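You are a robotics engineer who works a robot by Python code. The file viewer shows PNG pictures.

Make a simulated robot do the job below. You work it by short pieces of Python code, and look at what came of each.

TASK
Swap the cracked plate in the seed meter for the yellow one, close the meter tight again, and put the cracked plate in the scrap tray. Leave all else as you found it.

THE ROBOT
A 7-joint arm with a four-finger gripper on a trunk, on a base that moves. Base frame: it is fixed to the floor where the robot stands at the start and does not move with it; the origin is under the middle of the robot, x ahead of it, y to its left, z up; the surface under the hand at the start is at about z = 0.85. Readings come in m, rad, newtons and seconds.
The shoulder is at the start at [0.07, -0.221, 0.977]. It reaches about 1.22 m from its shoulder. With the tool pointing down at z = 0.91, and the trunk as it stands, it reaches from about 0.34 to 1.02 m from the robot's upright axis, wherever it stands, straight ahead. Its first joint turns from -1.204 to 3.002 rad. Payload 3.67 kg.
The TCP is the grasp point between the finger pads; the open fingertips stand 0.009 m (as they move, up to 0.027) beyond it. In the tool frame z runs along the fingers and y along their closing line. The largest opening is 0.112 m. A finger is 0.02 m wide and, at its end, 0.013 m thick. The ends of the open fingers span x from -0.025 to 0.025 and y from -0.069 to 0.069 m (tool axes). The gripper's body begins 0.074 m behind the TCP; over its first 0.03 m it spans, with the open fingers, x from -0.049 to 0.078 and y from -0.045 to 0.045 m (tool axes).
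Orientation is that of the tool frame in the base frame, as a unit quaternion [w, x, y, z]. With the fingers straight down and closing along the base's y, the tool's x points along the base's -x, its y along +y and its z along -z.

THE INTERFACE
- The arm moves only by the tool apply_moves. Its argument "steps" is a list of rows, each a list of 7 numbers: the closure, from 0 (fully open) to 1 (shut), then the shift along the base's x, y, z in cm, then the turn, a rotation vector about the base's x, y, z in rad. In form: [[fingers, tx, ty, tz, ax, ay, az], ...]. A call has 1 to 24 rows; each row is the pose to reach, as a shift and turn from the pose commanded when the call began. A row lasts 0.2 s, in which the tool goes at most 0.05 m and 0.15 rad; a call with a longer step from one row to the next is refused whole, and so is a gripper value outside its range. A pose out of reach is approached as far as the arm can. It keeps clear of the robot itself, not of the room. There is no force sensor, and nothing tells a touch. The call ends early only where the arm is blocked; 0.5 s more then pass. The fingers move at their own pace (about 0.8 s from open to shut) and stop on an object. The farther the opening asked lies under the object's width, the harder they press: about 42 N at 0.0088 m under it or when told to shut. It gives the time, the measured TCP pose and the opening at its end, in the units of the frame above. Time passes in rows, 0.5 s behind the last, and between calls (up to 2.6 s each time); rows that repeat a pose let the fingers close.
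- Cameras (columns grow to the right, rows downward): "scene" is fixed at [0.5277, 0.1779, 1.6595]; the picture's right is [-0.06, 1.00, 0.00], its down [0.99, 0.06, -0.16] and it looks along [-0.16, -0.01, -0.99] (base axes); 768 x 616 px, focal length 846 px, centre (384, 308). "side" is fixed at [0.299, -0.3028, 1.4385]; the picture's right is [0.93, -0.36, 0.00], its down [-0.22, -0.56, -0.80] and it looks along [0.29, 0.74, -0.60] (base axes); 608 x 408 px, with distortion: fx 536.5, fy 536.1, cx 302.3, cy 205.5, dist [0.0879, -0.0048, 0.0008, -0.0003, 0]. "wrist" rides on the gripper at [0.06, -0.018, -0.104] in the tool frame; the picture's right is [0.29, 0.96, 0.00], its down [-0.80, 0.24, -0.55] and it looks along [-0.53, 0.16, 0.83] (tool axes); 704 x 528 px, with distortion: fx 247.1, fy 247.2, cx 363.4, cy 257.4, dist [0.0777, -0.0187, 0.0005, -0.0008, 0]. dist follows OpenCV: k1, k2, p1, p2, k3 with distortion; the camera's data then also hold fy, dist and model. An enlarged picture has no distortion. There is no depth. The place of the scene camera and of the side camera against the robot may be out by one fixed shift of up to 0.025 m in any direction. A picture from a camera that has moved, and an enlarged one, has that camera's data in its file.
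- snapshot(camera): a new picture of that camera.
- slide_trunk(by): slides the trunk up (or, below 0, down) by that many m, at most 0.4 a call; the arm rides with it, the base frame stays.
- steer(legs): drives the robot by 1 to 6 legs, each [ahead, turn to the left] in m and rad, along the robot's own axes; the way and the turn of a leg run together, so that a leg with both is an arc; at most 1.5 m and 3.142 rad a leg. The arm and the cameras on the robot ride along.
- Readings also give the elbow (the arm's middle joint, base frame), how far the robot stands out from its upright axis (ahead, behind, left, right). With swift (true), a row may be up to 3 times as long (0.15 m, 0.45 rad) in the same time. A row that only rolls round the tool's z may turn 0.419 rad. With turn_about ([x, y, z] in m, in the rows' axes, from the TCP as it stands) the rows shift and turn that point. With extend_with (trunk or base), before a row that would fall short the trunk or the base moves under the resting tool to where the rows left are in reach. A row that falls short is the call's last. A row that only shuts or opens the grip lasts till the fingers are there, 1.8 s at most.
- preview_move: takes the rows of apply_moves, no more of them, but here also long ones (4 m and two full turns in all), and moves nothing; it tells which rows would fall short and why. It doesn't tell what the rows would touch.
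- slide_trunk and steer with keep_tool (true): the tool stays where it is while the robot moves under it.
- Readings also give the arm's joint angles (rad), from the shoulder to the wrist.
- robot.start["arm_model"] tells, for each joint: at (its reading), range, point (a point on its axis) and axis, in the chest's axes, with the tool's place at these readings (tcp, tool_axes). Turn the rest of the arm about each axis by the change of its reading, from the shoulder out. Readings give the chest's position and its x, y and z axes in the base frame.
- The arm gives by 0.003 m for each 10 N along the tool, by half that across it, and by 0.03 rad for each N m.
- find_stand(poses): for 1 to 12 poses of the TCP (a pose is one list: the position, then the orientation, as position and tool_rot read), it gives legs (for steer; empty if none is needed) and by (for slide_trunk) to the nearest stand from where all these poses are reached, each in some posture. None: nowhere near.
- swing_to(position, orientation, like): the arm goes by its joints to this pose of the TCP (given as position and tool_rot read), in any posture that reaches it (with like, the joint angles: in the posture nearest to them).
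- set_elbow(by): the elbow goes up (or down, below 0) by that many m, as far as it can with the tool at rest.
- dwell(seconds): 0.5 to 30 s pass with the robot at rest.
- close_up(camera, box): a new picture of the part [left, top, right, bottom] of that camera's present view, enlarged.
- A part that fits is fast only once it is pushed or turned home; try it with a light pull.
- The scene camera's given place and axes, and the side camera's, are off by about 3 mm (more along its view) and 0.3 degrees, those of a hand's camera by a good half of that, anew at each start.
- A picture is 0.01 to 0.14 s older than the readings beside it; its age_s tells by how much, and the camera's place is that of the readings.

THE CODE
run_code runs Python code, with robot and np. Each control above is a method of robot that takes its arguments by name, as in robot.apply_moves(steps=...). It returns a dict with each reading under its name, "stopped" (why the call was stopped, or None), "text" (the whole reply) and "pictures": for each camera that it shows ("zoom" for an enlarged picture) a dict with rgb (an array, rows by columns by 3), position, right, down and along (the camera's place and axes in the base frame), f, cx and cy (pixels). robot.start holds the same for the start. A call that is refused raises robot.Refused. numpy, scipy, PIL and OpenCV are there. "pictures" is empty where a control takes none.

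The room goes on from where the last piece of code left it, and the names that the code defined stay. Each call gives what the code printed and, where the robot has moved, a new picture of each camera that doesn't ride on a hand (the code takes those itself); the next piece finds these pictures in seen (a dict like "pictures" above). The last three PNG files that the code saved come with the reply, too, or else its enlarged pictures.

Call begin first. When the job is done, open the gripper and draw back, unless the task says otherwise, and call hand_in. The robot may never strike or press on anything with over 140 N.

Request:
begin()

```text
The code runs in /workdir/runs/start0.
t: 0.0
position: [0.6291, 0.0921, 1.1325]
tool_rot: [0.0, 0.0, 1.0, 0.0]
width: 0.1121
joint angles: [2.92, -0.159, 0.464, 1.618, 0.042, -1.255, 0.475]
elbow: [0.213, -0.1238, 1.4686]
trunk travel left (down, up): [-0.425, 0.415]
robot x, y, heading: [-0.0054, 0.0019, 0.0]
stands out: [0.69, 0.28, 0.3, 0.3]
chest position: [-0.0, -0.0006, 0.9771]
chest axes: [[1.0, 0.0, -0.0001], [0.0, 1.0, 0.0001], [0.0001, -0.0001, 1.0]]
at 0 s; pictures: scene, side
```

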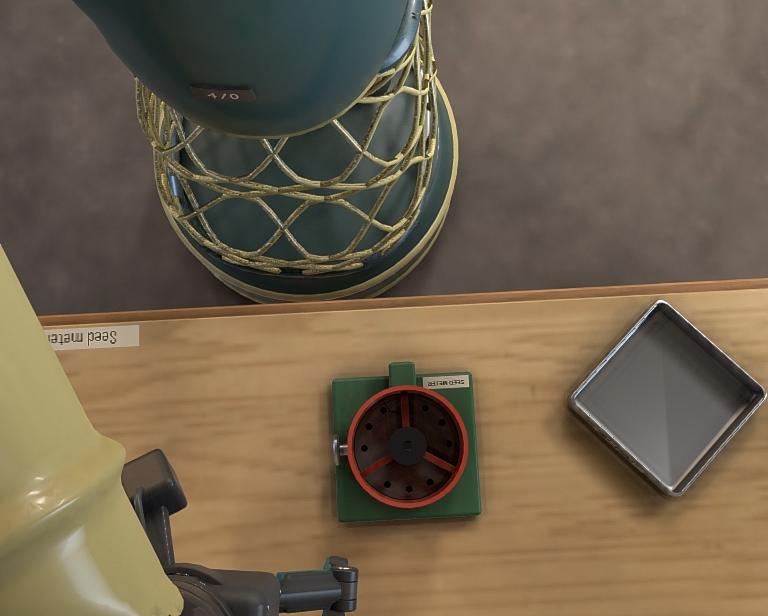

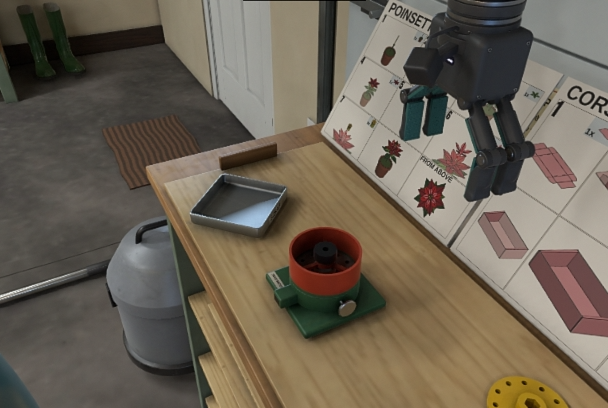

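```python
from PIL import Image
import cv2
print(robot.start.keys())
print(robot.start['arm_model'])
def save(p,name):
    Image.fromarray(p['rgb'].astype(np.uint8)).save(name)
r=robot.close_up(camera='scene',box=[310,345,500,535]); save(r['pictures']['zoom'],'a.png')
r=robot.close_up(camera='side',box=[250,210,400,350]); save(r['pictures']['zoom'],'b.png')
r=robot.snapshot(camera='wrist'); print(r['text']); w0=r['pictures']['wrist']; save(w0,'c.png')
print({k:v for k,v in w0.items() if k!='rgb'})
```

```text
dict_keys(['stopped', 'text', 't', 'position', 'tool_rot', 'width', 'joint angles', 'elbow', 'trunk travel left (down, up)', 'robot x, y, heading', 'stands out', 'chest position', 'chest axes', 'pictures', 'arm_model'])
{'at': [2.92028, -0.15848, 0.46443, 1.61792, 0.04136, -1.25542, 0.47456], 'range': [[-1.15192, 2.96706], [-0.40143, 2.56563], [-2.56563, 2.56563], [0.03491, 2.51327], [-2.86234, 2.86234], [-2.00713, 2.00713], [-3.00197, 3.00197]], 'point': [[0.0699, -0.1361, 0.0001], [0.0699, -0.2214, 0.0001], [0.1037, -0.1967, 0.1504], [0.2138, -0.1231, 0.4914], [0.3531, -0.0499, 0.4785], [0.6291, 0.0919, 0.3772], [0.6291, 0.0919, 0.3222]], 'axis': [[0.0, -1.0, 0.0001], [0.9756, 0.0, -0.2194], [0.2166, 0.1578, 0.9634], [-0.468, 0.8829, -0.0394], [0.8456, 0.4344, -0.3102], [0.457, -0.8895, 0.0001], [0.0001, -0.0001, -1.0]], 'slides': [False, False, False, False, False, False, False], 'tcp': [0.6291, 0.0919, 0.1557], 'tool_axes': [[-1.0, 0.0, -0.0001], [0.0, 1.0, -0.0001], [0.0001, -0.0001, -1.0]]}
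taken
{'position': array([0.5697, 0.0744, 1.2372]), 'right': array([-0.2871,  0.9579, -0.001 ]), 'down': array([0.7975, 0.2396, 0.5537]), 'along': array([ 0.5307,  0.1581, -0.8327]), 'f': 247.1, 'cx': 363.4, 'cy': 257.4, 'fy': 247.2, 'dist': array([ 0.0777, -0.0187,  0.0005, -0.0008,  0.    ]), 'model': 'radial', 'age_s': 0.047}
at 0 s; pictures: a.png, b.png, c.png
```

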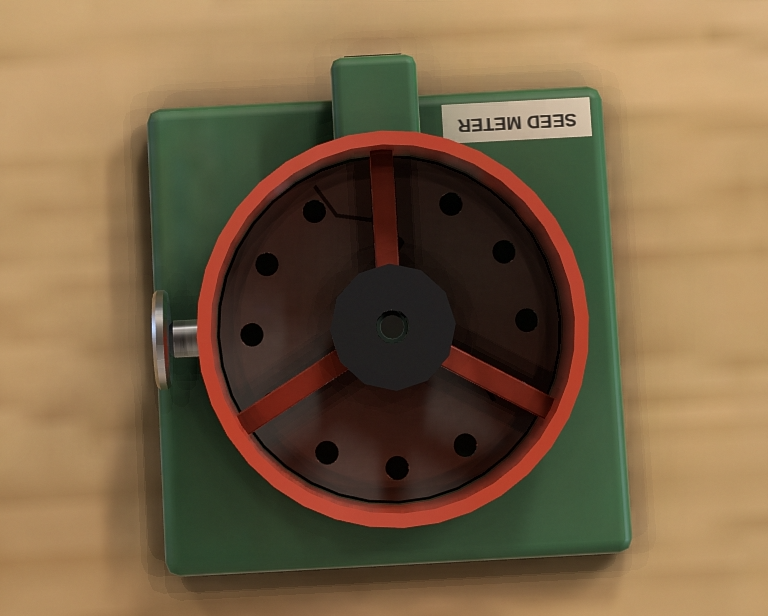

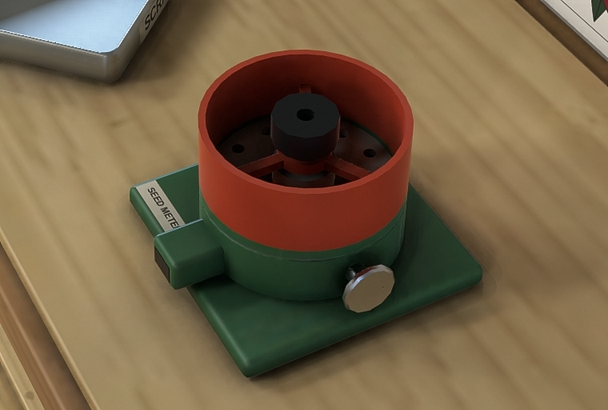

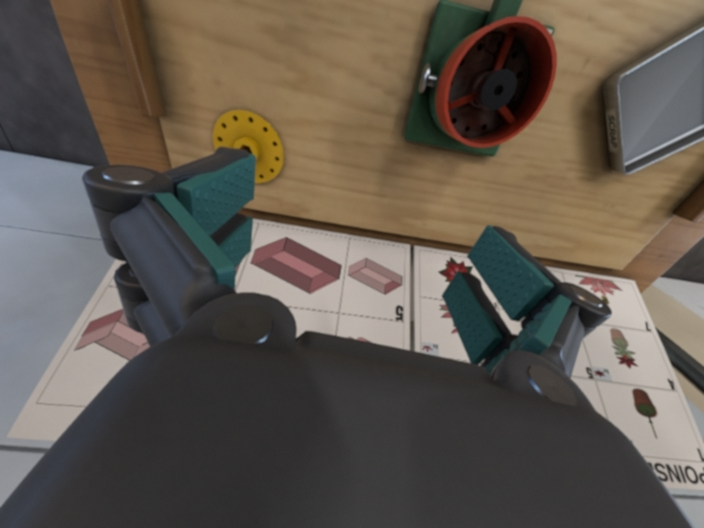

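```python
r=robot.close_up(camera='wrist',box=[390,0,590,170]); save(r['pictures']['zoom'],'a.png')
r=robot.close_up(camera='side',box=[285,225,375,325]); save(r['pictures']['zoom'],'b.png')
r=robot.close_up(camera='side',box=[470,340,590,408]); save(r['pictures']['zoom'],'c.png')
for c in ['scene','side']:
    print({k:v for k,v in robot.start['pictures'][c].items() if k!='rgb'})
print({k:v for k,v in r['pictures']['zoom'].items() if k!='rgb'})
```

```text
{'position': array([0.5277, 0.1779, 1.6595]), 'right': array([-0.0559,  0.9984,  0.    ]), 'down': array([ 0.9855,  0.0552, -0.1607]), 'along': array([-0.1605, -0.009 , -0.987 ]), 'f': 846.2, 'cx': 384.0, 'cy': 308.0, 'age_s': 0.039}
{'position': array([ 0.299 , -0.3028,  1.4385]), 'right': array([ 0.9325, -0.3613,  0.    ]), 'down': array([-0.2179, -0.5625, -0.7976]), 'along': array([ 0.2881,  0.7437, -0.6032]), 'f': 536.5, 'cx': 302.3, 'cy': 205.5, 'fy': 536.1, 'dist': array([ 0.0879, -0.0048,  0.0008, -0.0003,  0.    ]), 'model': 'radial', 'age_s': 0.026}
{'position': array([ 0.299 , -0.3028,  1.4385]), 'right': array([ 0.9325, -0.3613,  0.    ]), 'down': array([-0.2179, -0.5625, -0.7976]), 'along': array([ 0.2881,  0.7437, -0.6032]), 'f': 2828.0, 'cx': -866.5, 'cy': -661.0, 'age_s': 0.026}
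at 0 s; pictures: a.png, b.png, c.png
```

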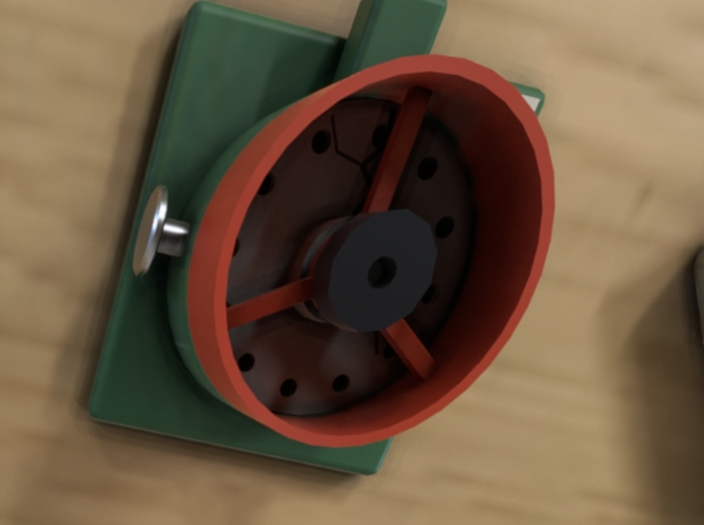

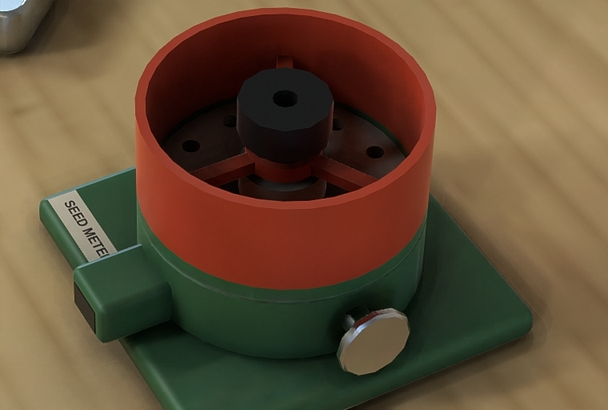

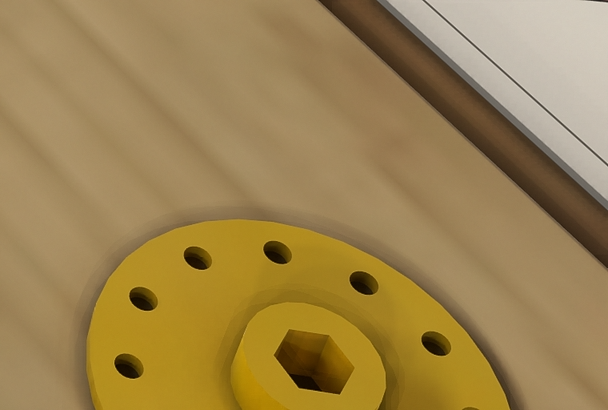

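```python
from scipy.spatial.transform import Rotation as R
np.set_printoptions(precision=4,suppress=True)
def ray(p,u,v):
    f=p['f'];fy=p.get('fy',f)
    if p.get('dist') is not None:
        K=np.array([[f,0,p['cx']],[0,fy,p['cy']],[0,0,1.]])
        x,y=cv2.undistortPointsIter(np.array([[[u,v]]],float),K,np.array(p['dist'],float),None,None,(3,100,1e-9))[0,0]
    else: x,y=(u-p['cx'])/f,(v-p['cy'])/fy
    d=np.array(p['along'])+x*np.array(p['right'])+y*np.array(p['down'])
    return np.array(p['position'],float),d/np.linalg.norm(d)
def onz(p,u,v,z):
    o,d=ray(p,u,v); return o+d*(z-o[2])/d[2]
def proj(p,X):
    X=np.atleast_2d(X)-p['position']
    c=np.stack([X@p['right'],X@p['down'],X@p['along']],1)
    x=c[:,0]/c[:,2];y=c[:,1]/c[:,2]
    if p.get('dist') is not None:
        k1,k2,p1,p2,k3=p['dist'];r2=x*x+y*y;s=1+k1*r2+k2*r2**2+k3*r2**3
        x,y=x*s+2*p1*x*y+p2*(r2+2*x*x),y*s+p1*(r2+2*y*y)+2*p2*x*y
    return np.stack([p['cx']+p['f']*x,p['cy']+p.get('fy',p['f'])*y],1)
def tri(obs):
    A=np.zeros((3,3));b=np.zeros(3);rs=[]
    for p,u,v in obs:
        o,d=ray(p,u,v);M=np.eye(3)-np.outer(d,d);A+=M;b+=M@o;rs.append((o,M))
    X=np.linalg.solve(A,b)
    return X,np.array([np.linalg.norm(M@(X-o)) for o,M in rs])
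def zoom(cam,box,name=None):
    p=robot.close_up(camera=cam,box=[int(b) for b in box])['pictures']['zoom']
    if name: save(p,name)
    return p
zs=zoom('scene',[310,345,500,535]); zd=zoom('side',[285,225,375,325]); zw=zoom('wrist',[390,0,590,170])
for p in (zs,zd,zw): print(p['rgb'].shape,p['f'],p['cx'],p['cy'],p['along'])
print(tri([(zs,393,325),(zd,286,98),(zw,382,272)]))
print(tri([(zs,393,325),(zd,286,98)]))
print(tri([(zs,393,325),(zw,382,272)]))
print(tri([(zd,286,98),(zw,382,272)]))
print('silver',tri([(zs,157,340),(zd,376,343),(zw,147,230)]))
print('plate',tri([(robot.start['pictures']['side'],534,401),(w0,246,150)]))
```

```text
(616, 768, 3) 2743.5 315.9 -120.0 [-0.1605 -0.009  -0.987 ]
(410, 608, 3) 2207.3 190.1 -80.1 [ 0.2881  0.7437 -0.6032]
(525, 704, 3) 808.6 -42.3 796.8 [ 0.5307  0.1581 -0.8327]
(array([0.5301, 0.1989, 0.9454]), array([0.0042, 0.0026, 0.0059]))
(array([0.5265, 0.1974, 0.9495]), array([0.0004, 0.0004]))
(array([0.5308, 0.1991, 0.9396]), array([0.0048, 0.0048]))
(array([0.5329, 0.203 , 0.9403]), array([0.0036, 0.0036]))
silver (array([0.5371, 0.1357, 0.8887]), array([0.0037, 0.0025, 0.0053]))
plate (array([ 0.6795, -0.0553,  0.8789]), array([0.0002, 0.0002]))
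at 0 s; pictures: 008_zoom.png, 009_zoom.png, 010_zoom.png
```

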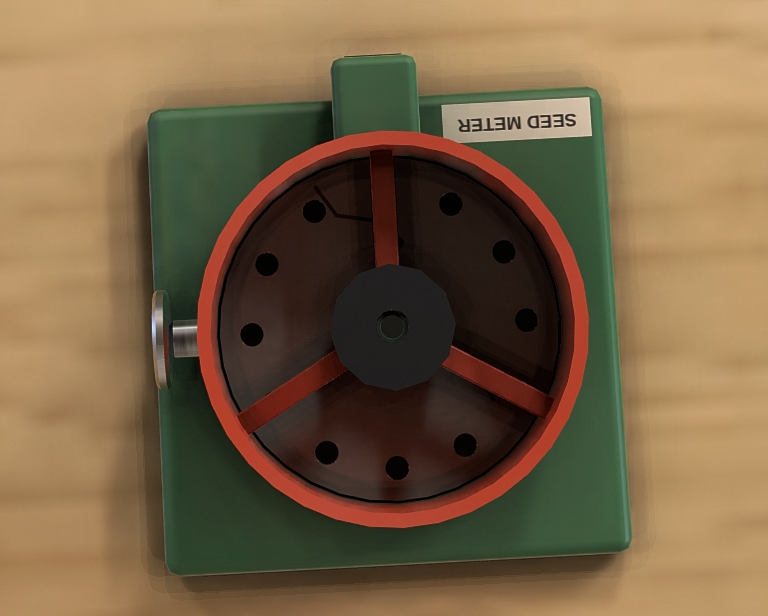

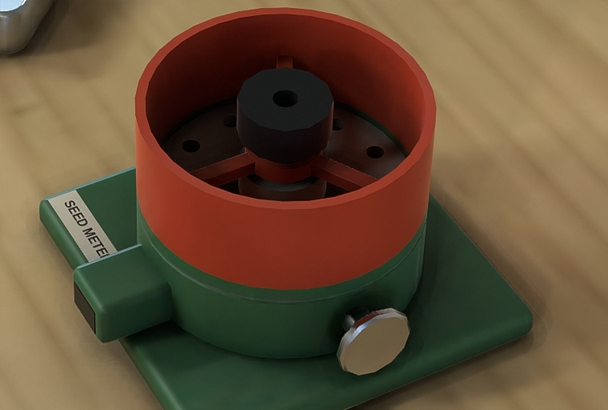

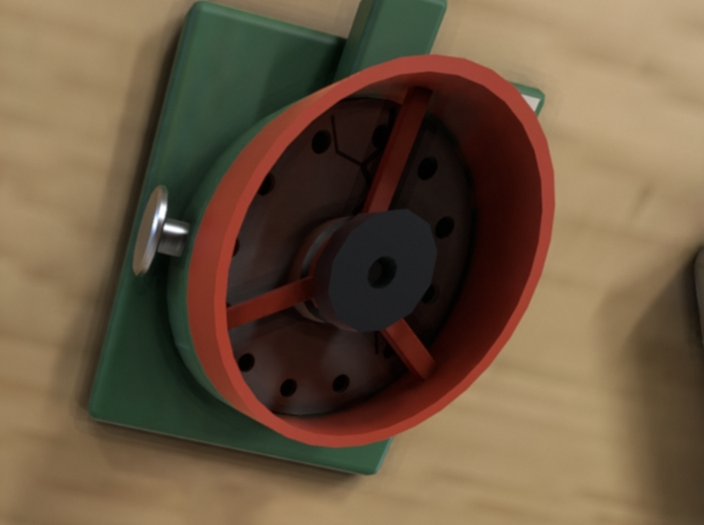

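```python
R0=R.from_quat([0,1,0,0])  # xyzw : w=0,x=0,y=1,z=0
def Rq(q): return R.from_quat([q[1],q[2],q[3],q[0]])
def Ryaw(a): return R.from_rotvec([0,0,a])*R0
S={'p':np.array(robot.start['position'],float),'R':Rq(robot.start['tool_rot']),'g':0.0,'last':robot.start}
def yaw_of(Rm):
    x=Rm.apply([1,0,0]); return np.arctan2(-x[1],-x[0])
def show(r):
    Rm=Rq(r['tool_rot'])
    print('t',r['t'],'pos',np.array(r['position']),'err mm',np.round((np.array(r['position'])-S['p'])*1000,1),'yaw',round(np.degrees(yaw_of(Rm)),2),'roterr',np.round(np.degrees((Rm*S['R'].inv()).as_rotvec()),2),'w',r['width'],'q',np.round(r['joint angles'],2),'stopped',r['stopped'])
def send(poses,quiet=False,**kw):
    # poses: list of (g,p,R) absolute
    r=None
    for i in range(0,len(poses),24):
        ch=poses[i:i+24]
        rows=[[float(g)]+list(map(float,(np.array(p)-S['p'])*100))+list(map(float,(Rm*S['R'].inv()).as_rotvec())) for g,p,Rm in ch]
        r=robot.apply_moves(steps=rows,**kw)
        S['g'],S['p'],S['R']=ch[-1][0],np.array(ch[-1][1],float),ch[-1][2]
        S['last']=r
        if r['stopped']:
            print('STOPPED',r['text']); show(r)
            S['p']=np.array(r['position'],float);S['R']=Rq(r['tool_rot'])
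            return r
    if not quiet: show(r)
    return r
def path(p=None,Rm=None,g=None,step=0.03,astep=0.12,hold=0,p0=None,Ra=None):
    p0=S['p'] if p0 is None else np.array(p0,float); Ra=S['R'] if Ra is None else Ra
    p=p0 if p is None else np.array(p,float); Rm=Ra if Rm is None else Rm; g=S['g'] if g is None else g
    rv=(Rm*Ra.inv()).as_rotvec()
    n=max(1,int(np.ceil(max(np.linalg.norm(p-p0)/step,np.linalg.norm(rv)/astep)-1e-9)))
    return [(g,p0+(p-p0)*k/n,R.from_rotvec(rv*k/n)*Ra) for k in range(1,n+1)]+[(g,p,Rm)]*hold
def go(p=None,Rm=None,g=None,step=0.03,astep=0.12,hold=1,quiet=False):
    return send(path(p,Rm,g,step,astep,hold),quiet=quiet)
def snap(cam='wrist',name=None):
    p=robot.snapshot(camera=cam)['pictures'][cam]
    if name: save(p,name)
    return p
def wzoom(X,half=60,name=None,cam='wrist'):
    p=snap(cam); u,v=proj(p,X)[0]; H,W=p['rgb'].shape[:2]
    hw=half*W/H
    l=int(np.clip(u-hw,0,W-2*hw));t=int(np.clip(v-half,0,H-2*half))
    return zoom(cam,[l,t,l+2*hw,t+2*half],name)
K0=np.array([0.535,0.2,0.94])
r=go([0.53,0.2,1.08]); print(r['text'])
wA=snap('wrist','a.png'); zA=wzoom(K0-[0,0,0.02],90,'b.png')
```

```text
t 1.9 pos [0.529  0.1995 1.0792] err mm [-1.  -0.5 -0.8] yaw -0.0 roterr [0. 0. 0.] w 0.1121 q [ 2.78 -0.03  0.92  1.74 -0.3  -1.17  1.  ] stopped None
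t: 1.9
position: [0.529, 0.1995, 1.0792]
tool_rot: [0.0, 0.0, 1.0, 0.0]
width: 0.1121
joint angles: [2.779, -0.026, 0.916, 1.738, -0.295, -1.173, 1.004]
elbow: [0.2754, -0.1778, 1.4556]
joints allow a turn about the tool's z of: [2.269, -4.712]
trunk travel left (down, up): [-0.425, 0.415]
robot x, y, heading: [-0.0054, 0.0019, 0.0]
stands out: [0.592, 0.28, 0.3, 0.3]
chest position: [-0.0001, -0.0004, 0.9773]
chest axes: [[1.0, 0.0, 0.0], [0.0, 1.0, -0.0001], [0.0, 0.0001, 1.0]]
at 2 s; pictures: scene, side, a.png, b.png
```

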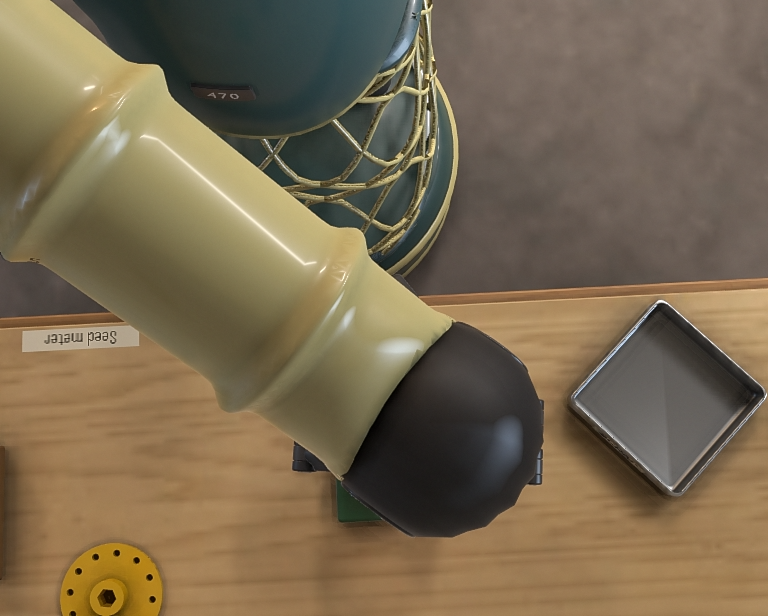

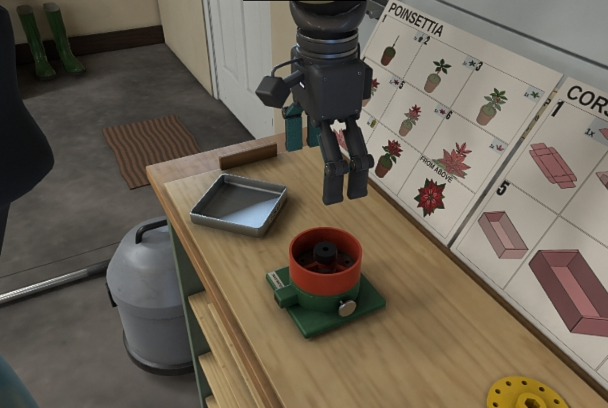

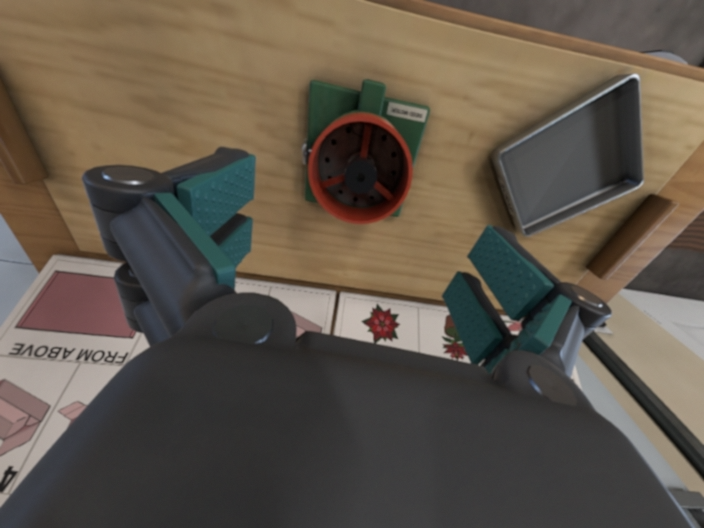

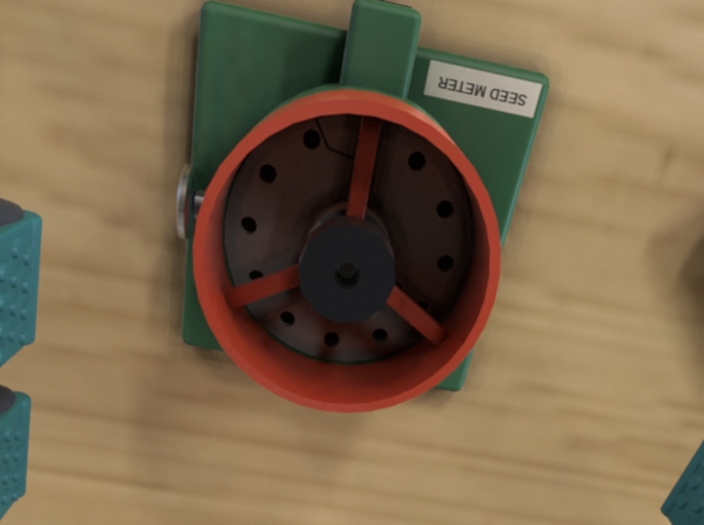

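```python
views=[]
for i,(a,p) in enumerate([(0,[0.535,0.2,1.02]),(np.pi/2,[0.535,0.2,1.02]),(np.pi,[0.535,0.2,1.02])]):
    go(p,Ryaw(a),astep=0.14,hold=2)
    views.append(wzoom(K0-[0,0,0.015],100,f'v{i}.png'))
```

```text
t 3.1 pos [0.5343 0.2008 1.0207] err mm [-0.7  0.8  0.7] yaw -0.0 roterr [0. 0. 0.] w 0.1121 q [ 2.74 -0.05  0.89  1.8  -0.32 -1.06  1.02] stopped None
t 6.0 pos [0.5356 0.1981 1.0203] err mm [ 0.6 -1.9  0.3] yaw 89.92 roterr [ 0.16 -0.16 -0.08] w 0.1121 q [ 2.44  0.12  1.2   1.8  -0.73 -1.24 -0.21] stopped None
t 9.0 pos [0.5351 0.1998 1.0197] err mm [ 0.1 -0.2 -0.3] yaw 179.89 roterr [-0.11  0.   -0.11] w 0.1121 q [ 2.18  0.18  1.48  1.8  -0.99 -1.47 -1.58] stopped None
at 9 s; pictures: scene, side, v0.png, v1.png, v2.png
```

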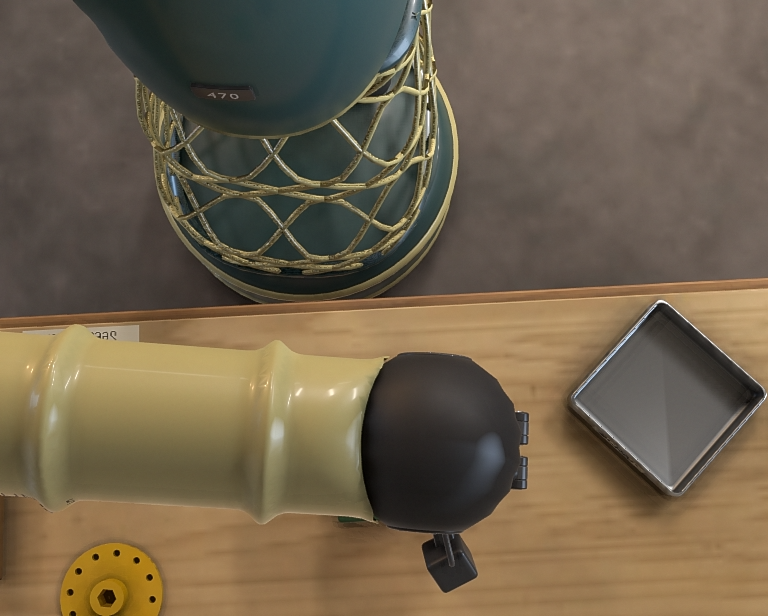

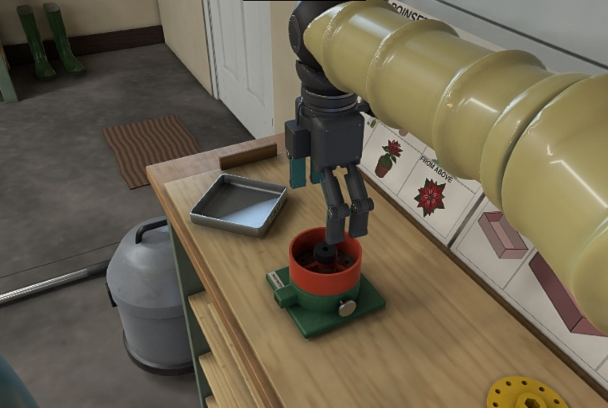

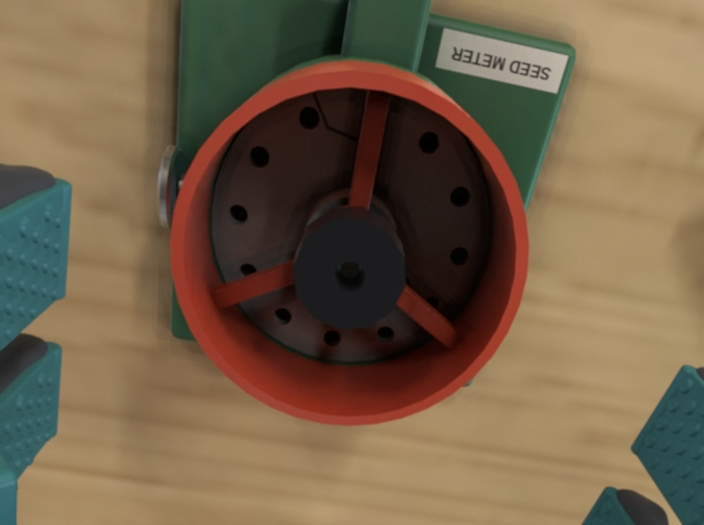

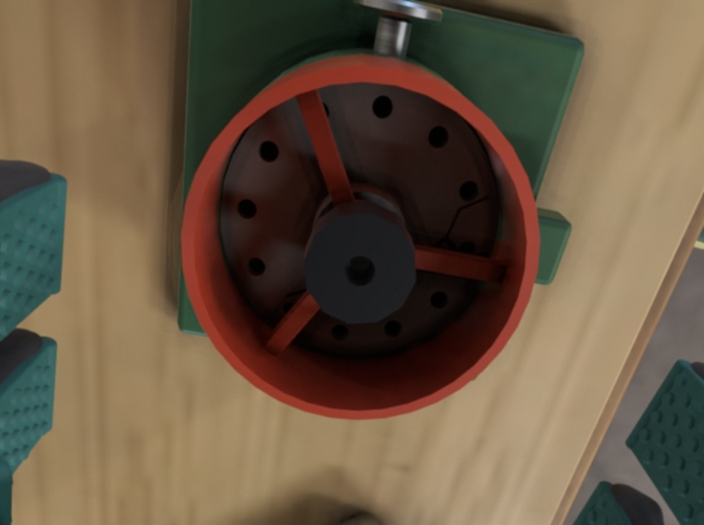

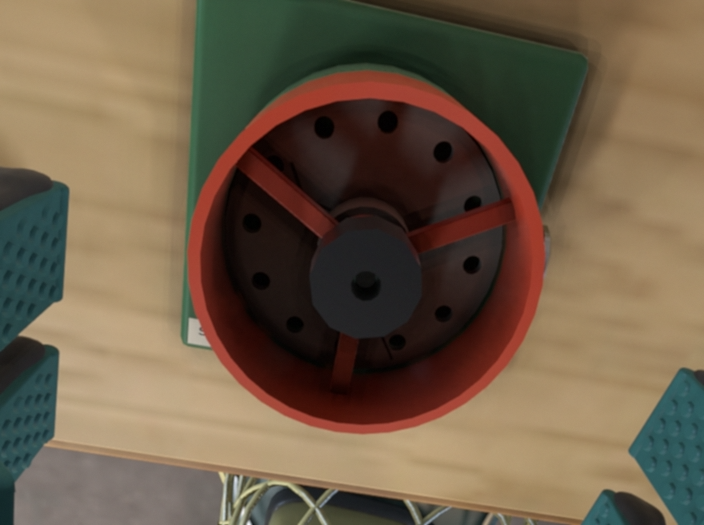

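```python
print(S['last']['text'])
obs=[(views[0],349,275),(views[1],360,270),(views[2],366,286),(zA,346,273),(zw,382,272)]
print(tri(obs)); print(tri(obs[:3])); print(tri([obs[0],obs[2]])); print(tri([obs[0],obs[4]]))
# plate holes: hole near crack
print('hole1',tri([(views[0],309,117),(views[1],468,189),(views[2],398,342),(zA,311,139),(zw,321,141)]))
print('hole2',tri([(views[0],332,338),(views[1],247,209),(views[2],388,121),(zA,331,339),(zw,289,387)]))
from scipy.optimize import least_squares
def redmask(p):
    a=p['rgb'].astype(float); return (a[...,0]>1.7*a[...,1])&(a[...,0]>70)
def circ(c,r,z,n=200):
    t=np.linspace(0,2*np.pi,n); return np.stack([c[0]+r*np.cos(t),c[1]+r*np.sin(t),np.full(n,z)],1)
def overlay(p,curves,name,gain=1.0,sc=1):
    im=np.clip(255*(p['rgb']/255.)**(1/gain),0,255).astype(np.uint8).copy()
    if sc!=1: im=cv2.resize(im,None,fx=sc,fy=sc,interpolation=cv2.INTER_CUBIC)
    for C in curves:
        uv=(proj(p,C)+0.5)*sc-0.5
        for u,v in uv:
            if 0<=u<im.shape[1] and 0<=v<im.shape[0]: cv2.circle(im,(int(round(u)),int(round(v))),0 if len(uv)>20 else 2,(0,255,255),-1)
    Image.fromarray(im).save(name)
Kt=tri(obs)[0]
for i in range(3):
    overlay(views[i],[circ(Kt,0.016,Kt[2]),circ(Kt,0.051,Kt[2])],f'v{i}.png',gain=1.8)
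```

```text
t: 9.0
position: [0.5351, 0.1998, 1.0197]
tool_rot: [0.001, 1.0, -0.001, 0.0]
width: 0.1121
joint angles: [2.176, 0.18, 1.478, 1.798, -0.986, -1.47, -1.583]
elbow: [0.4971, -0.2799, 1.2695]
joints allow a turn about the tool's z of: [4.189, -1.571]
trunk travel left (down, up): [-0.425, 0.415]
robot x, y, heading: [-0.0054, 0.0019, 0.0]
stands out: [0.622, 0.28, 0.3, 0.344]
chest position: [0.0013, -0.0001, 0.9781]
chest axes: [[1.0, 0.0, -0.0002], [0.0, 1.0, 0.0], [0.0002, 0.0, 1.0]]
(array([0.5345, 0.1976, 0.9442]), array([0.0014, 0.0007, 0.0016, 0.0005, 0.0017]))
(array([0.5341, 0.1972, 0.9441]), array([0.0015, 0.0003, 0.0013]))
(array([0.534 , 0.1973, 0.9445]), array([0.0014, 0.0014]))
(array([0.5352, 0.1995, 0.9408]), array([0.0006, 0.0006]))
hole1 (array([0.5052, 0.1759, 0.905 ]), array([0.0017, 0.001 , 0.0017, 0.0006, 0.0012]))
hole2 (array([0.5711, 0.2017, 0.9049]), array([0.0015, 0.0007, 0.0017, 0.0004, 0.0014]))
at 9 s; pictures: v0.png, v1.png, v2.png
```

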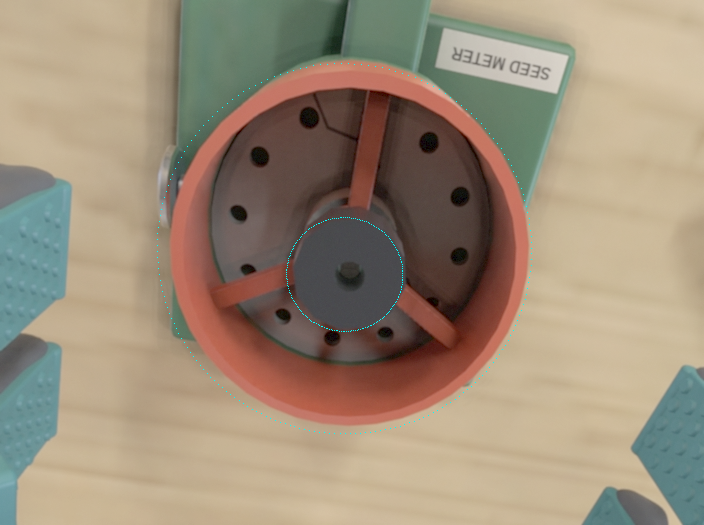

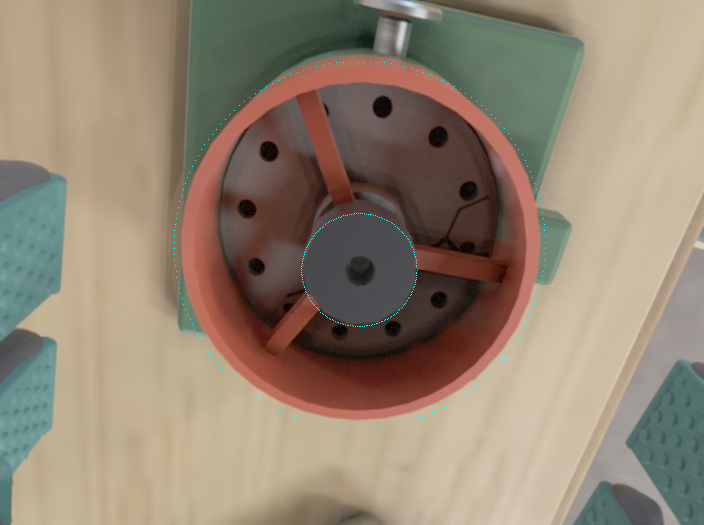

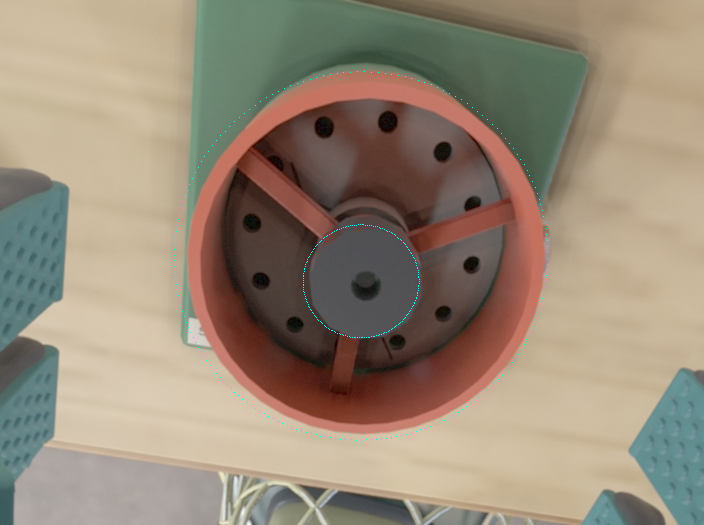

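```python
def blob(p,u,v,rad=14):
    g=p['rgb'].astype(float).sum(2); g=cv2.GaussianBlur(g,(0,0),1.0)
    u0,v0=int(round(u)),int(round(v)); P=g[v0-rad:v0+rad+1,u0-rad:u0+rad+1]
    yy,xx=np.mgrid[-rad:rad+1,-rad:rad+1]; rr=np.hypot(xx,yy)
    lo=np.median(P[rr<4]); hi=np.median(P[(rr>rad-2)&(rr<=rad)])
    m=((P<(lo+hi)/2)&(rr<=rad)).astype(np.uint8)
    n,l=cv2.connectedComponents(m); m=l==l[rad,rad]
    return u0+xx[m].mean(),v0+yy[m].mean()
H={ 'v0':(views[0],[(309,117),(259,156),(238,213),(283,316),(332,338),(386,333),(459,256),(460,196),(429,142)]),
    'v1':(views[1],[(382,106),(438,136),(468,189),(438,299),(393,328),(256,266),(247,209),(269,151)]),
    'v2':(views[2],[(324,127),(388,121),(443,152),(471,264),(443,313),(398,342),(294,324),(260,280),(251,222)]),
    'zA':(zA,[(311,139),(268,173),(249,224),(287,318),(331,339),(380,334),(445,263),(445,208),(416,160)]),
    'zw':(zw,[(321,141),(428,167),(445,227),(340,382),(289,387)]),
    'zs':(zs,[(314,211),(266,264),(252,334),(327,452),(397,467),(465,445),(526,320),(504,251),(450,203)]),
    'zd':(zd,[(191,146),(375,152)])}
OB=[]
for k,(p,l) in H.items():
    for u,v in l:
        uu,vv=blob(p,u,v,16 if k=='zs' else 13)
        X=onz(p,uu,vv,0.905 if k not in('zs','zd') else 0.91); c=Kt[:2] if k not in('zs','zd') else np.array([0.5265,0.1974])
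        a=np.degrees(np.arctan2(X[1]-c[1],X[0]-c[0])); idx=int(round((a-5)/30))%12
        OB.append((k,p,uu,vv,idx))
        print(k,round(uu,1),round(vv,1),round(a,1),idx,round(np.linalg.norm(X[:2]-c),4))
```

```text
v0 308.8 117.3 -146.1 7 0.0364
v0 259.2 156.3 -115.7 8 0.0356
v0 238.5 212.6 -85.5 9 0.035
v0 283.0 314.4 -22.7 11 0.0348
v0 331.5 337.4 8.1 0 0.0359
v0 385.2 332.9 38.6 1 0.0364
v0 459.1 255.9 96.9 3 0.0378
v0 459.7 196.1 125.8 4 0.0379
v0 428.5 142.1 154.9 5 0.0376
v1 382.2 106.6 -84.0 9 0.0374
v1 437.9 136.5 -113.4 8 0.0373
v1 468.3 190.6 -143.0 7 0.0371
v1 438.6 299.4 157.0 5 0.0364
v1 392.4 328.2 126.7 4 0.0362
v1 255.6 266.1 35.1 1 0.0364
v1 246.7 208.3 5.0 0 0.0366
v1 268.8 150.7 -25.1 11 0.0369
v2 323.8 126.5 34.1 1 0.0359
v2 387.6 121.6 3.8 0 0.0365
v2 442.5 151.8 -25.8 11 0.0371
v2 471.1 264.6 -84.2 9 0.0378
v2 442.8 313.1 -113.0 8 0.0377
v2 396.8 341.7 -141.9 7 0.0373
v2 294.4 324.2 158.2 5 0.036
v2 260.3 280.3 127.5 4 0.0354
v2 251.5 222.5 96.2 3 0.0351
zA 311.3 138.7 -144.5 7 0.0362
zA 267.4 173.2 -114.1 8 0.036
zA 248.5 224.0 -84.1 9 0.0357
zA 287.0 317.2 -23.2 11 0.0359
zA 331.1 338.7 7.0 0 0.0367
zA 379.3 335.4 36.7 1 0.037
zA 445.1 262.9 95.8 3 0.0371
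zA 444.8 208.8 125.4 4 0.037
zA 416.4 160.7 155.3 5 0.0367
zw 320.6 141.3 -143.1 7 0.0352
zw 426.8 168.0 154.3 5 0.0356
zw 444.0 227.2 123.6 4 0.0364
zw 340.3 383.3 35.4 1 0.0384
zw 287.9 387.3 6.7 0 0.0383
zs 313.9 211.0 -143.8 7 0.0369
zs 266.4 264.0 -113.6 8 0.0369
zs 251.5 334.1 -83.6 9 0.037
zs 326.3 452.0 -23.6 11 0.0372
zs 396.7 467.4 6.4 0 0.0373
zs 464.6 444.9 36.1 1 0.0373
zs 525.9 319.9 95.9 3 0.0371
zs 503.5 251.1 126.0 4 0.0372
zs 450.4 203.7 155.9 5 0.037
zd 190.4 145.6 127.1 4 0.0368
zd 374.4 152.2 4.9 0 0.0365
at 9 s; pictures: none, as the robot has not moved
```

```python
sc0=robot.start['pictures']['scene']; sd0=robot.start['pictures']['side']
print('tray corner near',tri([(w0,607,82),(wA,493,152)]), 'far',tri([(w0,625,174),(wA,522,234)]))
for uv in [(255,218),(413,244),(620,278)]: print('poster foot',onz(w0,*uv,0.85))
print('poster seam',tri([(w0,413,246),(wA,337,292)]))
print('base corner',tri([(zw,196,4),(zA,205,4)]),tri([(views[0],574,46),(zA,547,76),(views[2],183,345)]))
for uv in [(660,299),(766,392),(675,497),(569,402)]: print('tray',onz(sc0,*uv,0.885))
print('plate',onz(seen['scene'],107,598,0.875))
for uv in [(0,318),(384,298),(767,279),(3,450)]: print('edge',onz(sc0,*uv,0.855))
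zp=zoom('scene',[50,530,175,616],'a.png')
```

```text
tray corner near (array([0.4861, 0.3482, 0.8627]), array([0.0017, 0.0017])) far (array([0.565 , 0.4352, 0.8824]), array([0.0031, 0.0031]))
poster foot [ 0.7927 -0.049   0.85  ]
poster foot [0.7627 0.2256 0.85  ]
poster foot [0.722  0.6228 0.85  ]
poster seam (array([0.7609, 0.2221, 0.8578]), array([0.0022, 0.0022]))
base corner (array([0.4796, 0.1294, 0.8684]), array([0.0002, 0.0002])) (array([0.4646, 0.2525, 0.872 ]), array([0.0011, 0.0004, 0.0012]))
tray [0.379  0.4263 0.885 ]
tray [0.4598 0.5232 0.885 ]
tray [0.5583 0.4404 0.885 ]
tray [0.479  0.3439 0.885 ]
plate [ 0.6749 -0.0607  0.875 ]
edge [ 0.4272 -0.1975  0.855 ]
edge [0.3871 0.17   0.855 ]
edge [0.3477 0.5394 0.855 ]
edge [ 0.5515 -0.1786  0.855 ]
at 9 s; pictures: a.png
```

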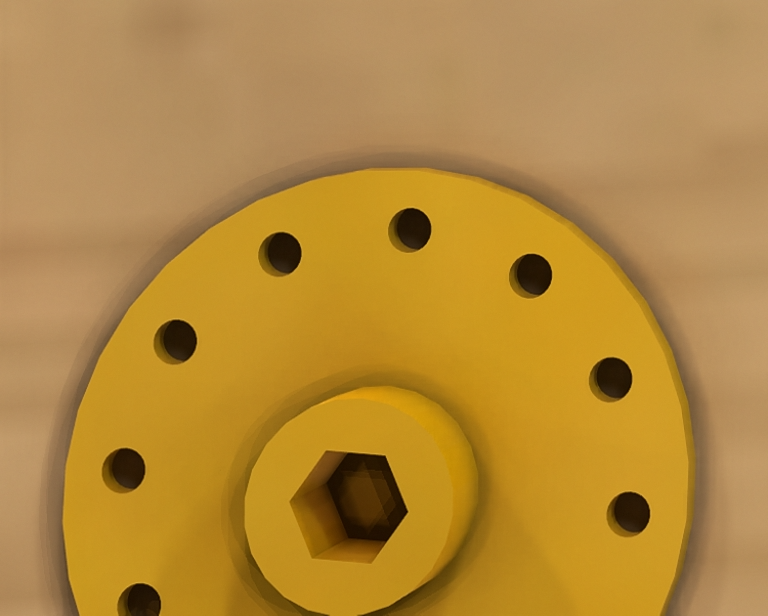

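```python
Y0=np.array([0.682,-0.059,0.865])
go([0.535,0.2,1.06],Ryaw(np.pi/2),astep=0.14)
go([0.66,-0.04,1.04]); go([0.675,-0.059,0.97],hold=2)
yv=[wzoom(Y0,80,'v0.png')]
go([0.675,-0.059,0.97],Ryaw(0),astep=0.14,hold=2)
yv.append(wzoom(Y0,80,'v1.png'))
go([0.675,-0.059,0.97],Ryaw(-np.pi/2),astep=0.14,hold=2)
yv.append(wzoom(Y0,80,'v2.png'))
```

```text
t 12.1 pos [0.5343 0.2008 1.0609] err mm [-0.7  0.8  0.9] yaw 90.0 roterr [0.16 0.16 0.  ] w 0.1121 q [ 2.47  0.13  1.22  1.75 -0.69 -1.31 -0.24] stopped None
t 14.7 pos [ 0.6585 -0.0387  1.0388] err mm [-1.5  1.3 -1.2] yaw 90.0 roterr [0.16 0.16 0.  ] w 0.1121 q [ 2.42  0.49  1.05  1.8  -0.86 -1.4  -0.53] stopped None
t 15.9 pos [ 0.6752 -0.0602  0.969 ] err mm [ 0.2 -1.2 -1. ] yaw 90.0 roterr [0.16 0.16 0.  ] w 0.1121 q [ 2.35  0.52  1.    1.85 -0.94 -1.32 -0.52] stopped None
t 18.8 pos [ 0.6743 -0.0597  0.9706] err mm [-0.7 -0.7  0.6] yaw 0.11 roterr [0.11 0.   0.11] w 0.1121 q [ 2.56  0.35  0.7   1.85 -0.69 -1.11  0.85] stopped None
t 21.8 pos [ 0.674  -0.0594  0.9705] err mm [-1.  -0.4  0.5] yaw -89.92 roterr [0.16 0.16 0.08] w 0.1121 q [ 2.74  0.07  0.38  1.85 -0.25 -0.95  2.05] stopped None
at 22 s; pictures: scene, side, v0.png, v1.png, v2.png
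```

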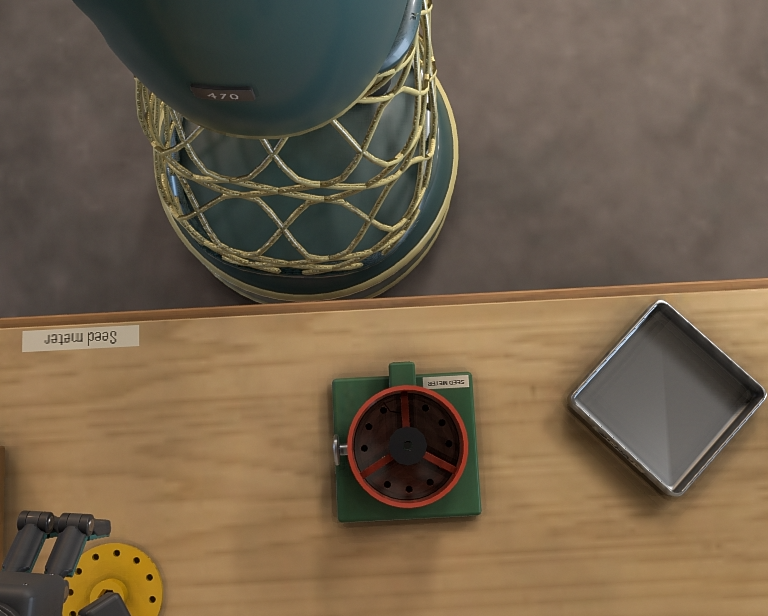

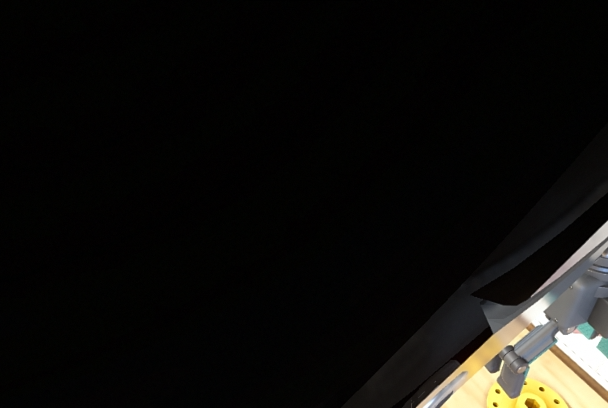

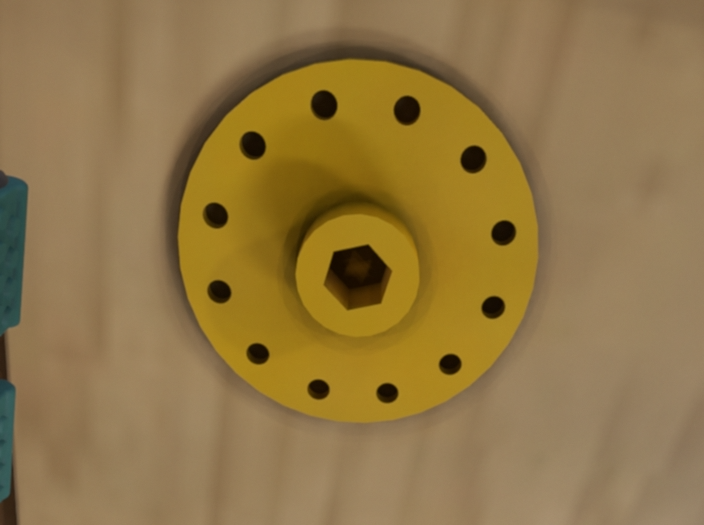

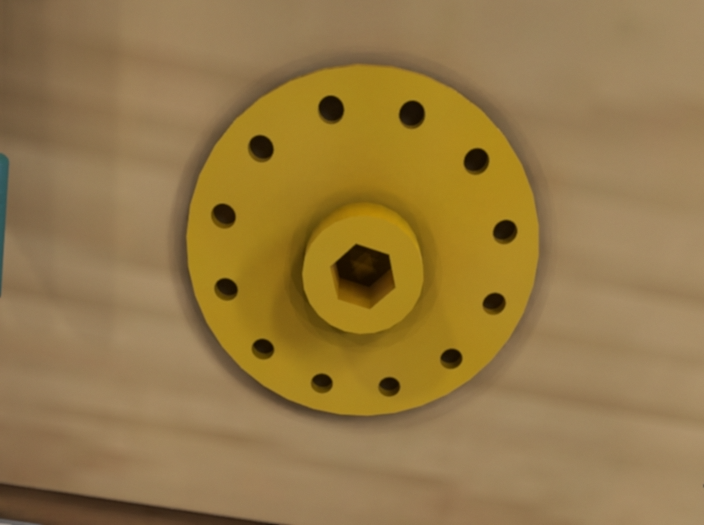

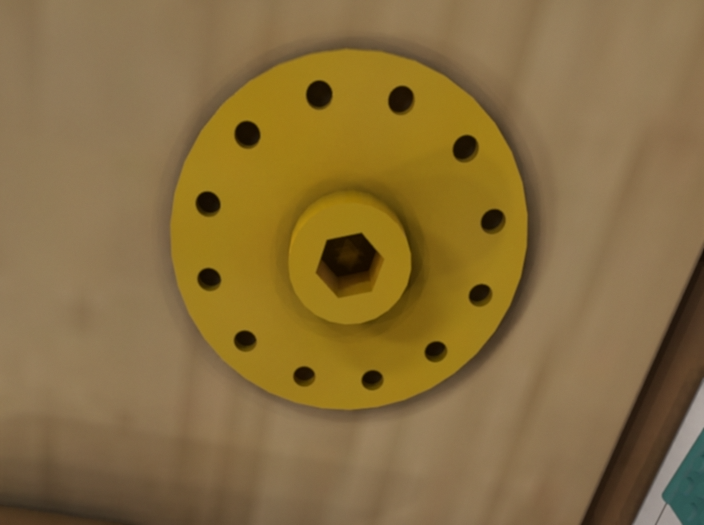

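```python
def yblob(p,u,v,rad=20):
    g=p['rgb'].astype(float)[...,:2].sum(2); g=cv2.GaussianBlur(g,(0,0),0.7)
    u0,v0=int(round(u)),int(round(v)); P=g[v0-rad:v0+rad+1,u0-rad:u0+rad+1]
    yy,xx=np.mgrid[-rad:rad+1,-rad:rad+1]; rr=np.hypot(xx,yy)
    hi=np.median(P[(rr>rad-3)&(rr<=rad)])
    m=((P<0.86*hi)&(rr<=rad)).astype(np.uint8)
    n,l=cv2.connectedComponents(m); m=(l==l[rad,rad]).astype(np.uint8)
    cs,_=cv2.findContours(m,cv2.RETR_EXTERNAL,cv2.CHAIN_APPROX_NONE); h=cv2.convexHull(cs[0]); M=cv2.moments(h)
    return u0-rad+M['m10']/M['m00'],v0-rad+M['m01']/M['m00']
YH=[[(324,104),(407,110),(473,159),(503,232),(493,307),(450,364),(387,393),(318,389),(258,353),(219,291),(215,215),(253,145)],
[(331,109),(412,114),(476,161),(505,231),(494,303),(451,358),(389,386),(322,383),(263,348),(226,289),(223,215),(261,148)],
[(319,94),(401,99),(465,148),(493,221),(480,295),(436,351),(372,379),(304,376),(245,340),(209,279),(208,203),(247,134)]]
YOB=[]
for p,l in zip(yv,YH):
    pts=[yblob(p,*uv) for uv in l]; X=np.array([onz(p,*uv,0.857) for uv in pts]); c=X.mean(0)
    a=np.degrees(np.arctan2(X[:,1]-c[1],X[:,0]-c[0])); print(c,np.round(a%30,1),np.linalg.norm(X-c,axis=1).mean())
    for uv,aa in zip(pts,a): YOB.append((p,uv[0],uv[1],int(round((aa-2)/30))%12))
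def corr(p,x):
    A=np.stack([p['right'],p['down'],p['along']],1); U,_,Vt=np.linalg.svd(A); A=U@Vt
    q=dict(p); q['position']=np.array(p['position'])+A@x[:3]; B=A@R.from_rotvec(x[3:6]).as_matrix()
    q['right'],q['down'],q['along']=B.T; return q
YHEX=[[(369,244),(392,270),(382,303),(349,309),(324,285),(333,252)],[(356,243),(388,255),(395,287),(371,309),(339,299),(331,266)],[(362,232),(383,258),(373,291),(340,297),(316,273),(326,240)]]
XOB=[]
for p,l in zip(yv,YHEX):
    X=np.array([onz(p,*uv,0.875) for uv in l]); c=X.mean(0); a=np.degrees(np.arctan2(X[:,1]-c[1],X[:,0]-c[0])); print('hex',c,np.round(a%60,1),np.linalg.norm(X-c,axis=1).mean())
    for uv,aa in zip(l,a): XOB.append((p,uv[0],uv[1],int(round((aa-30)/60))%6))
def pt(c,r,a,z): return np.array([c[0]+r*np.cos(a),c[1]+r*np.sin(a),z])
KOB=obs
def res(x):
    cw=x[:6]; m=x[6:10]; y=x[10:14]; rh=x[14]; zk=x[15]; hx=x[16:19]; cs=x[19:25]; cd=x[25:31]
    o=[]
    def cam(k,p): return corr(p,cs if k=='zs' else cd if k=='zd' else cw)
    for k,p,u,v,i in OB: o+=list((proj(cam(k,p),pt(m,rh,m[3]+i*np.pi/6,m[2]))[0]-[u,v])/1.5)
    for p,u,v,i in YOB: o+=list((proj(corr(p,cw),pt(y,rh,y[3]+i*np.pi/6,y[2]))[0]-[u,v])/1.5)
    for p,u,v,i in XOB: o+=list((proj(corr(p,cw),pt(y,hx[0],hx[1]+i*np.pi/3,hx[2]))[0]-[u,v])/1.5)
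    for p,u,v in KOB: o+=list((proj(corr(p,cw),[m[0],m[1],zk])[0]-[u,v])/1.5)
    o+=list((proj(corr(zs,cs),[m[0],m[1],zk])[0]-[393,326])/1.5)+list((proj(corr(zd,cd),[m[0],m[1],zk])[0]-[286,98])/1.5)
    o+=list(cw[:3]/0.0012)+list(cw[3:]/0.003)+list(cs[:3]/0.015)+list(cs[3:]/0.005)+list(cd[:3]/0.015)+list(cd[3:]/0.005)
    return np.array(o)
x0=np.r_[np.zeros(6),0.5345,0.1976,0.905,0.1,0.68,-0.06,0.857,0.03,0.037,0.944,0.008,0.55,0.875,np.zeros(12)]
f=least_squares(res,x0,x_scale=1e-3); x=f.x
print('rms',np.sqrt(np.mean(f.fun**2))*1.5); print('cw',x[:6],'\nmeter',x[6:10],np.degrees(x[9]),'\nyellow',x[10:14],np.degrees(x[13]),'rh',x[14],'zk',x[15],'hex',x[16:19],np.degrees(x[17]),'\ncs',x[19:25],'cd',x[25:31])
print('sd',np.sqrt(np.diag(np.linalg.inv(f.jac.T@f.jac)))[:19])
CW,CS,CD=x[:6].copy(),x[19:25].copy(),x[25:31].copy(); M=x[6:8].copy(); Y=x[10:12].copy()
```

```text
[ 0.6801 -0.0565  0.857 ] [28.6 28.6 28.6 28.5 28.5 28.4 28.6 28.5 28.5 28.5 28.5 28.5] 0.038064462886631366
[ 0.6844 -0.0557  0.857 ] [28.6 28.6 28.6 28.5 28.6 28.4 28.6 28.5 28.5 28.6 28.5 28.6] 0.03817857402176556
[ 0.6809 -0.0599  0.857 ] [28.4 28.4 28.4 28.4 28.4 28.4 28.5 28.4 28.5 28.5 28.4 28.4] 0.03788405787463731
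hex [ 0.6803 -0.0583  0.875 ] [28.5 29.6 29.3 30.  29.2 30.8] 0.008457109372837649
hex [ 0.6826 -0.0562  0.875 ] [28.8 29.2 28.6 30.  29.8 27.7] 0.008447278384675416
hex [ 0.6804 -0.0582  0.875 ] [28.4 29.9 29.3 30.4 29.4 30.3] 0.00842347656580267
rms 2.547556246225162
cw [ 0.0007  0.0004 -0.0011  0.0035 -0.0036 -0.0061] 
meter [0.5344 0.1973 0.9018 0.1093] 6.259716970585911 
yellow [ 0.681  -0.0578  0.8623 -0.0217] -1.2430335498385943 rh 0.037230174046099816 zk 0.9423688940590499 hex [0.0085 0.5172 0.8749] 29.634604875342795 
cs [-0.0007  0.009   0.004   0.0007 -0.0002 -0.0009] cd [ 0.006   0.0034  0.0029 -0.0006  0.0013 -0.0013]
sd [0.0004 0.0008 0.001  0.0017 0.0018 0.0013 0.0001 0.0001 0.0014 0.0025
 0.0001 0.0001 0.0014 0.0023 0.0001 0.0014 0.0001 0.0104 0.0014]
at 22 s; pictures: none, as the robot has not moved
```

```python
for k in ['v0','v1','v2','zA','zw']:
    d=np.mean([onz(corr(p,CW),u,v,x[8])-pt(x[6:10],x[14],x[9]+i*np.pi/6,x[8]) for kk,p,u,v,i in OB if kk==k],0); print(k,d*1000)
for q in yv:
    d=np.array([onz(corr(p,CW),u,v,x[12])-pt(x[10:14],x[14],x[13]+i*np.pi/6,x[12]) for p,u,v,i in YOB if p is q]); print(d.mean(0)*1000,d.std(0)*1000)
for i in range(3):
    r=robot.dwell(seconds=0.5); print(r['position'],r['tool_rot'])
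zs0=zoom('scene',[310,345,500,535])
overlay(corr(zd,CD),[circ(M,0.0158,0.9424),circ(M,0.0158,0.9284),circ(M,0.050,0.941),circ(M,0.050,0.905),circ(M,0.05,0.868)],'a.png',gain=1.6,sc=2)
overlay(corr(zs0,CS),[circ(M,0.0158,0.9424),circ(M,0.050,0.941),circ(M,0.046,0.941)],'b.png',gain=1.6,sc=1)
```

```text
v0 [-0.4518  0.9902  0.    ]
v1 [ 0.5993 -0.2239  0.    ]
v2 [-0.103 -0.736  0.   ]
zA [ 0.1744 -0.1074  0.    ]
zw [-0.0737  0.2154  0.    ]
[ 0.2085 -0.8489  0.    ] [0.0498 0.056  0.    ]
[1.1846 0.8529 0.    ] [0.1221 0.1141 0.    ]
[-1.366   0.0221  0.    ] [0.1395 0.1005 0.    ]
[0.674, -0.0593, 0.9706] [-0.002, 0.707, 0.708, 0.0]
[0.674, -0.0593, 0.9705] [-0.002, 0.707, 0.708, 0.0]
[0.674, -0.0593, 0.9705] [-0.002, 0.707, 0.708, 0.0]
at 23 s; pictures: scene, side, a.png, b.png
```

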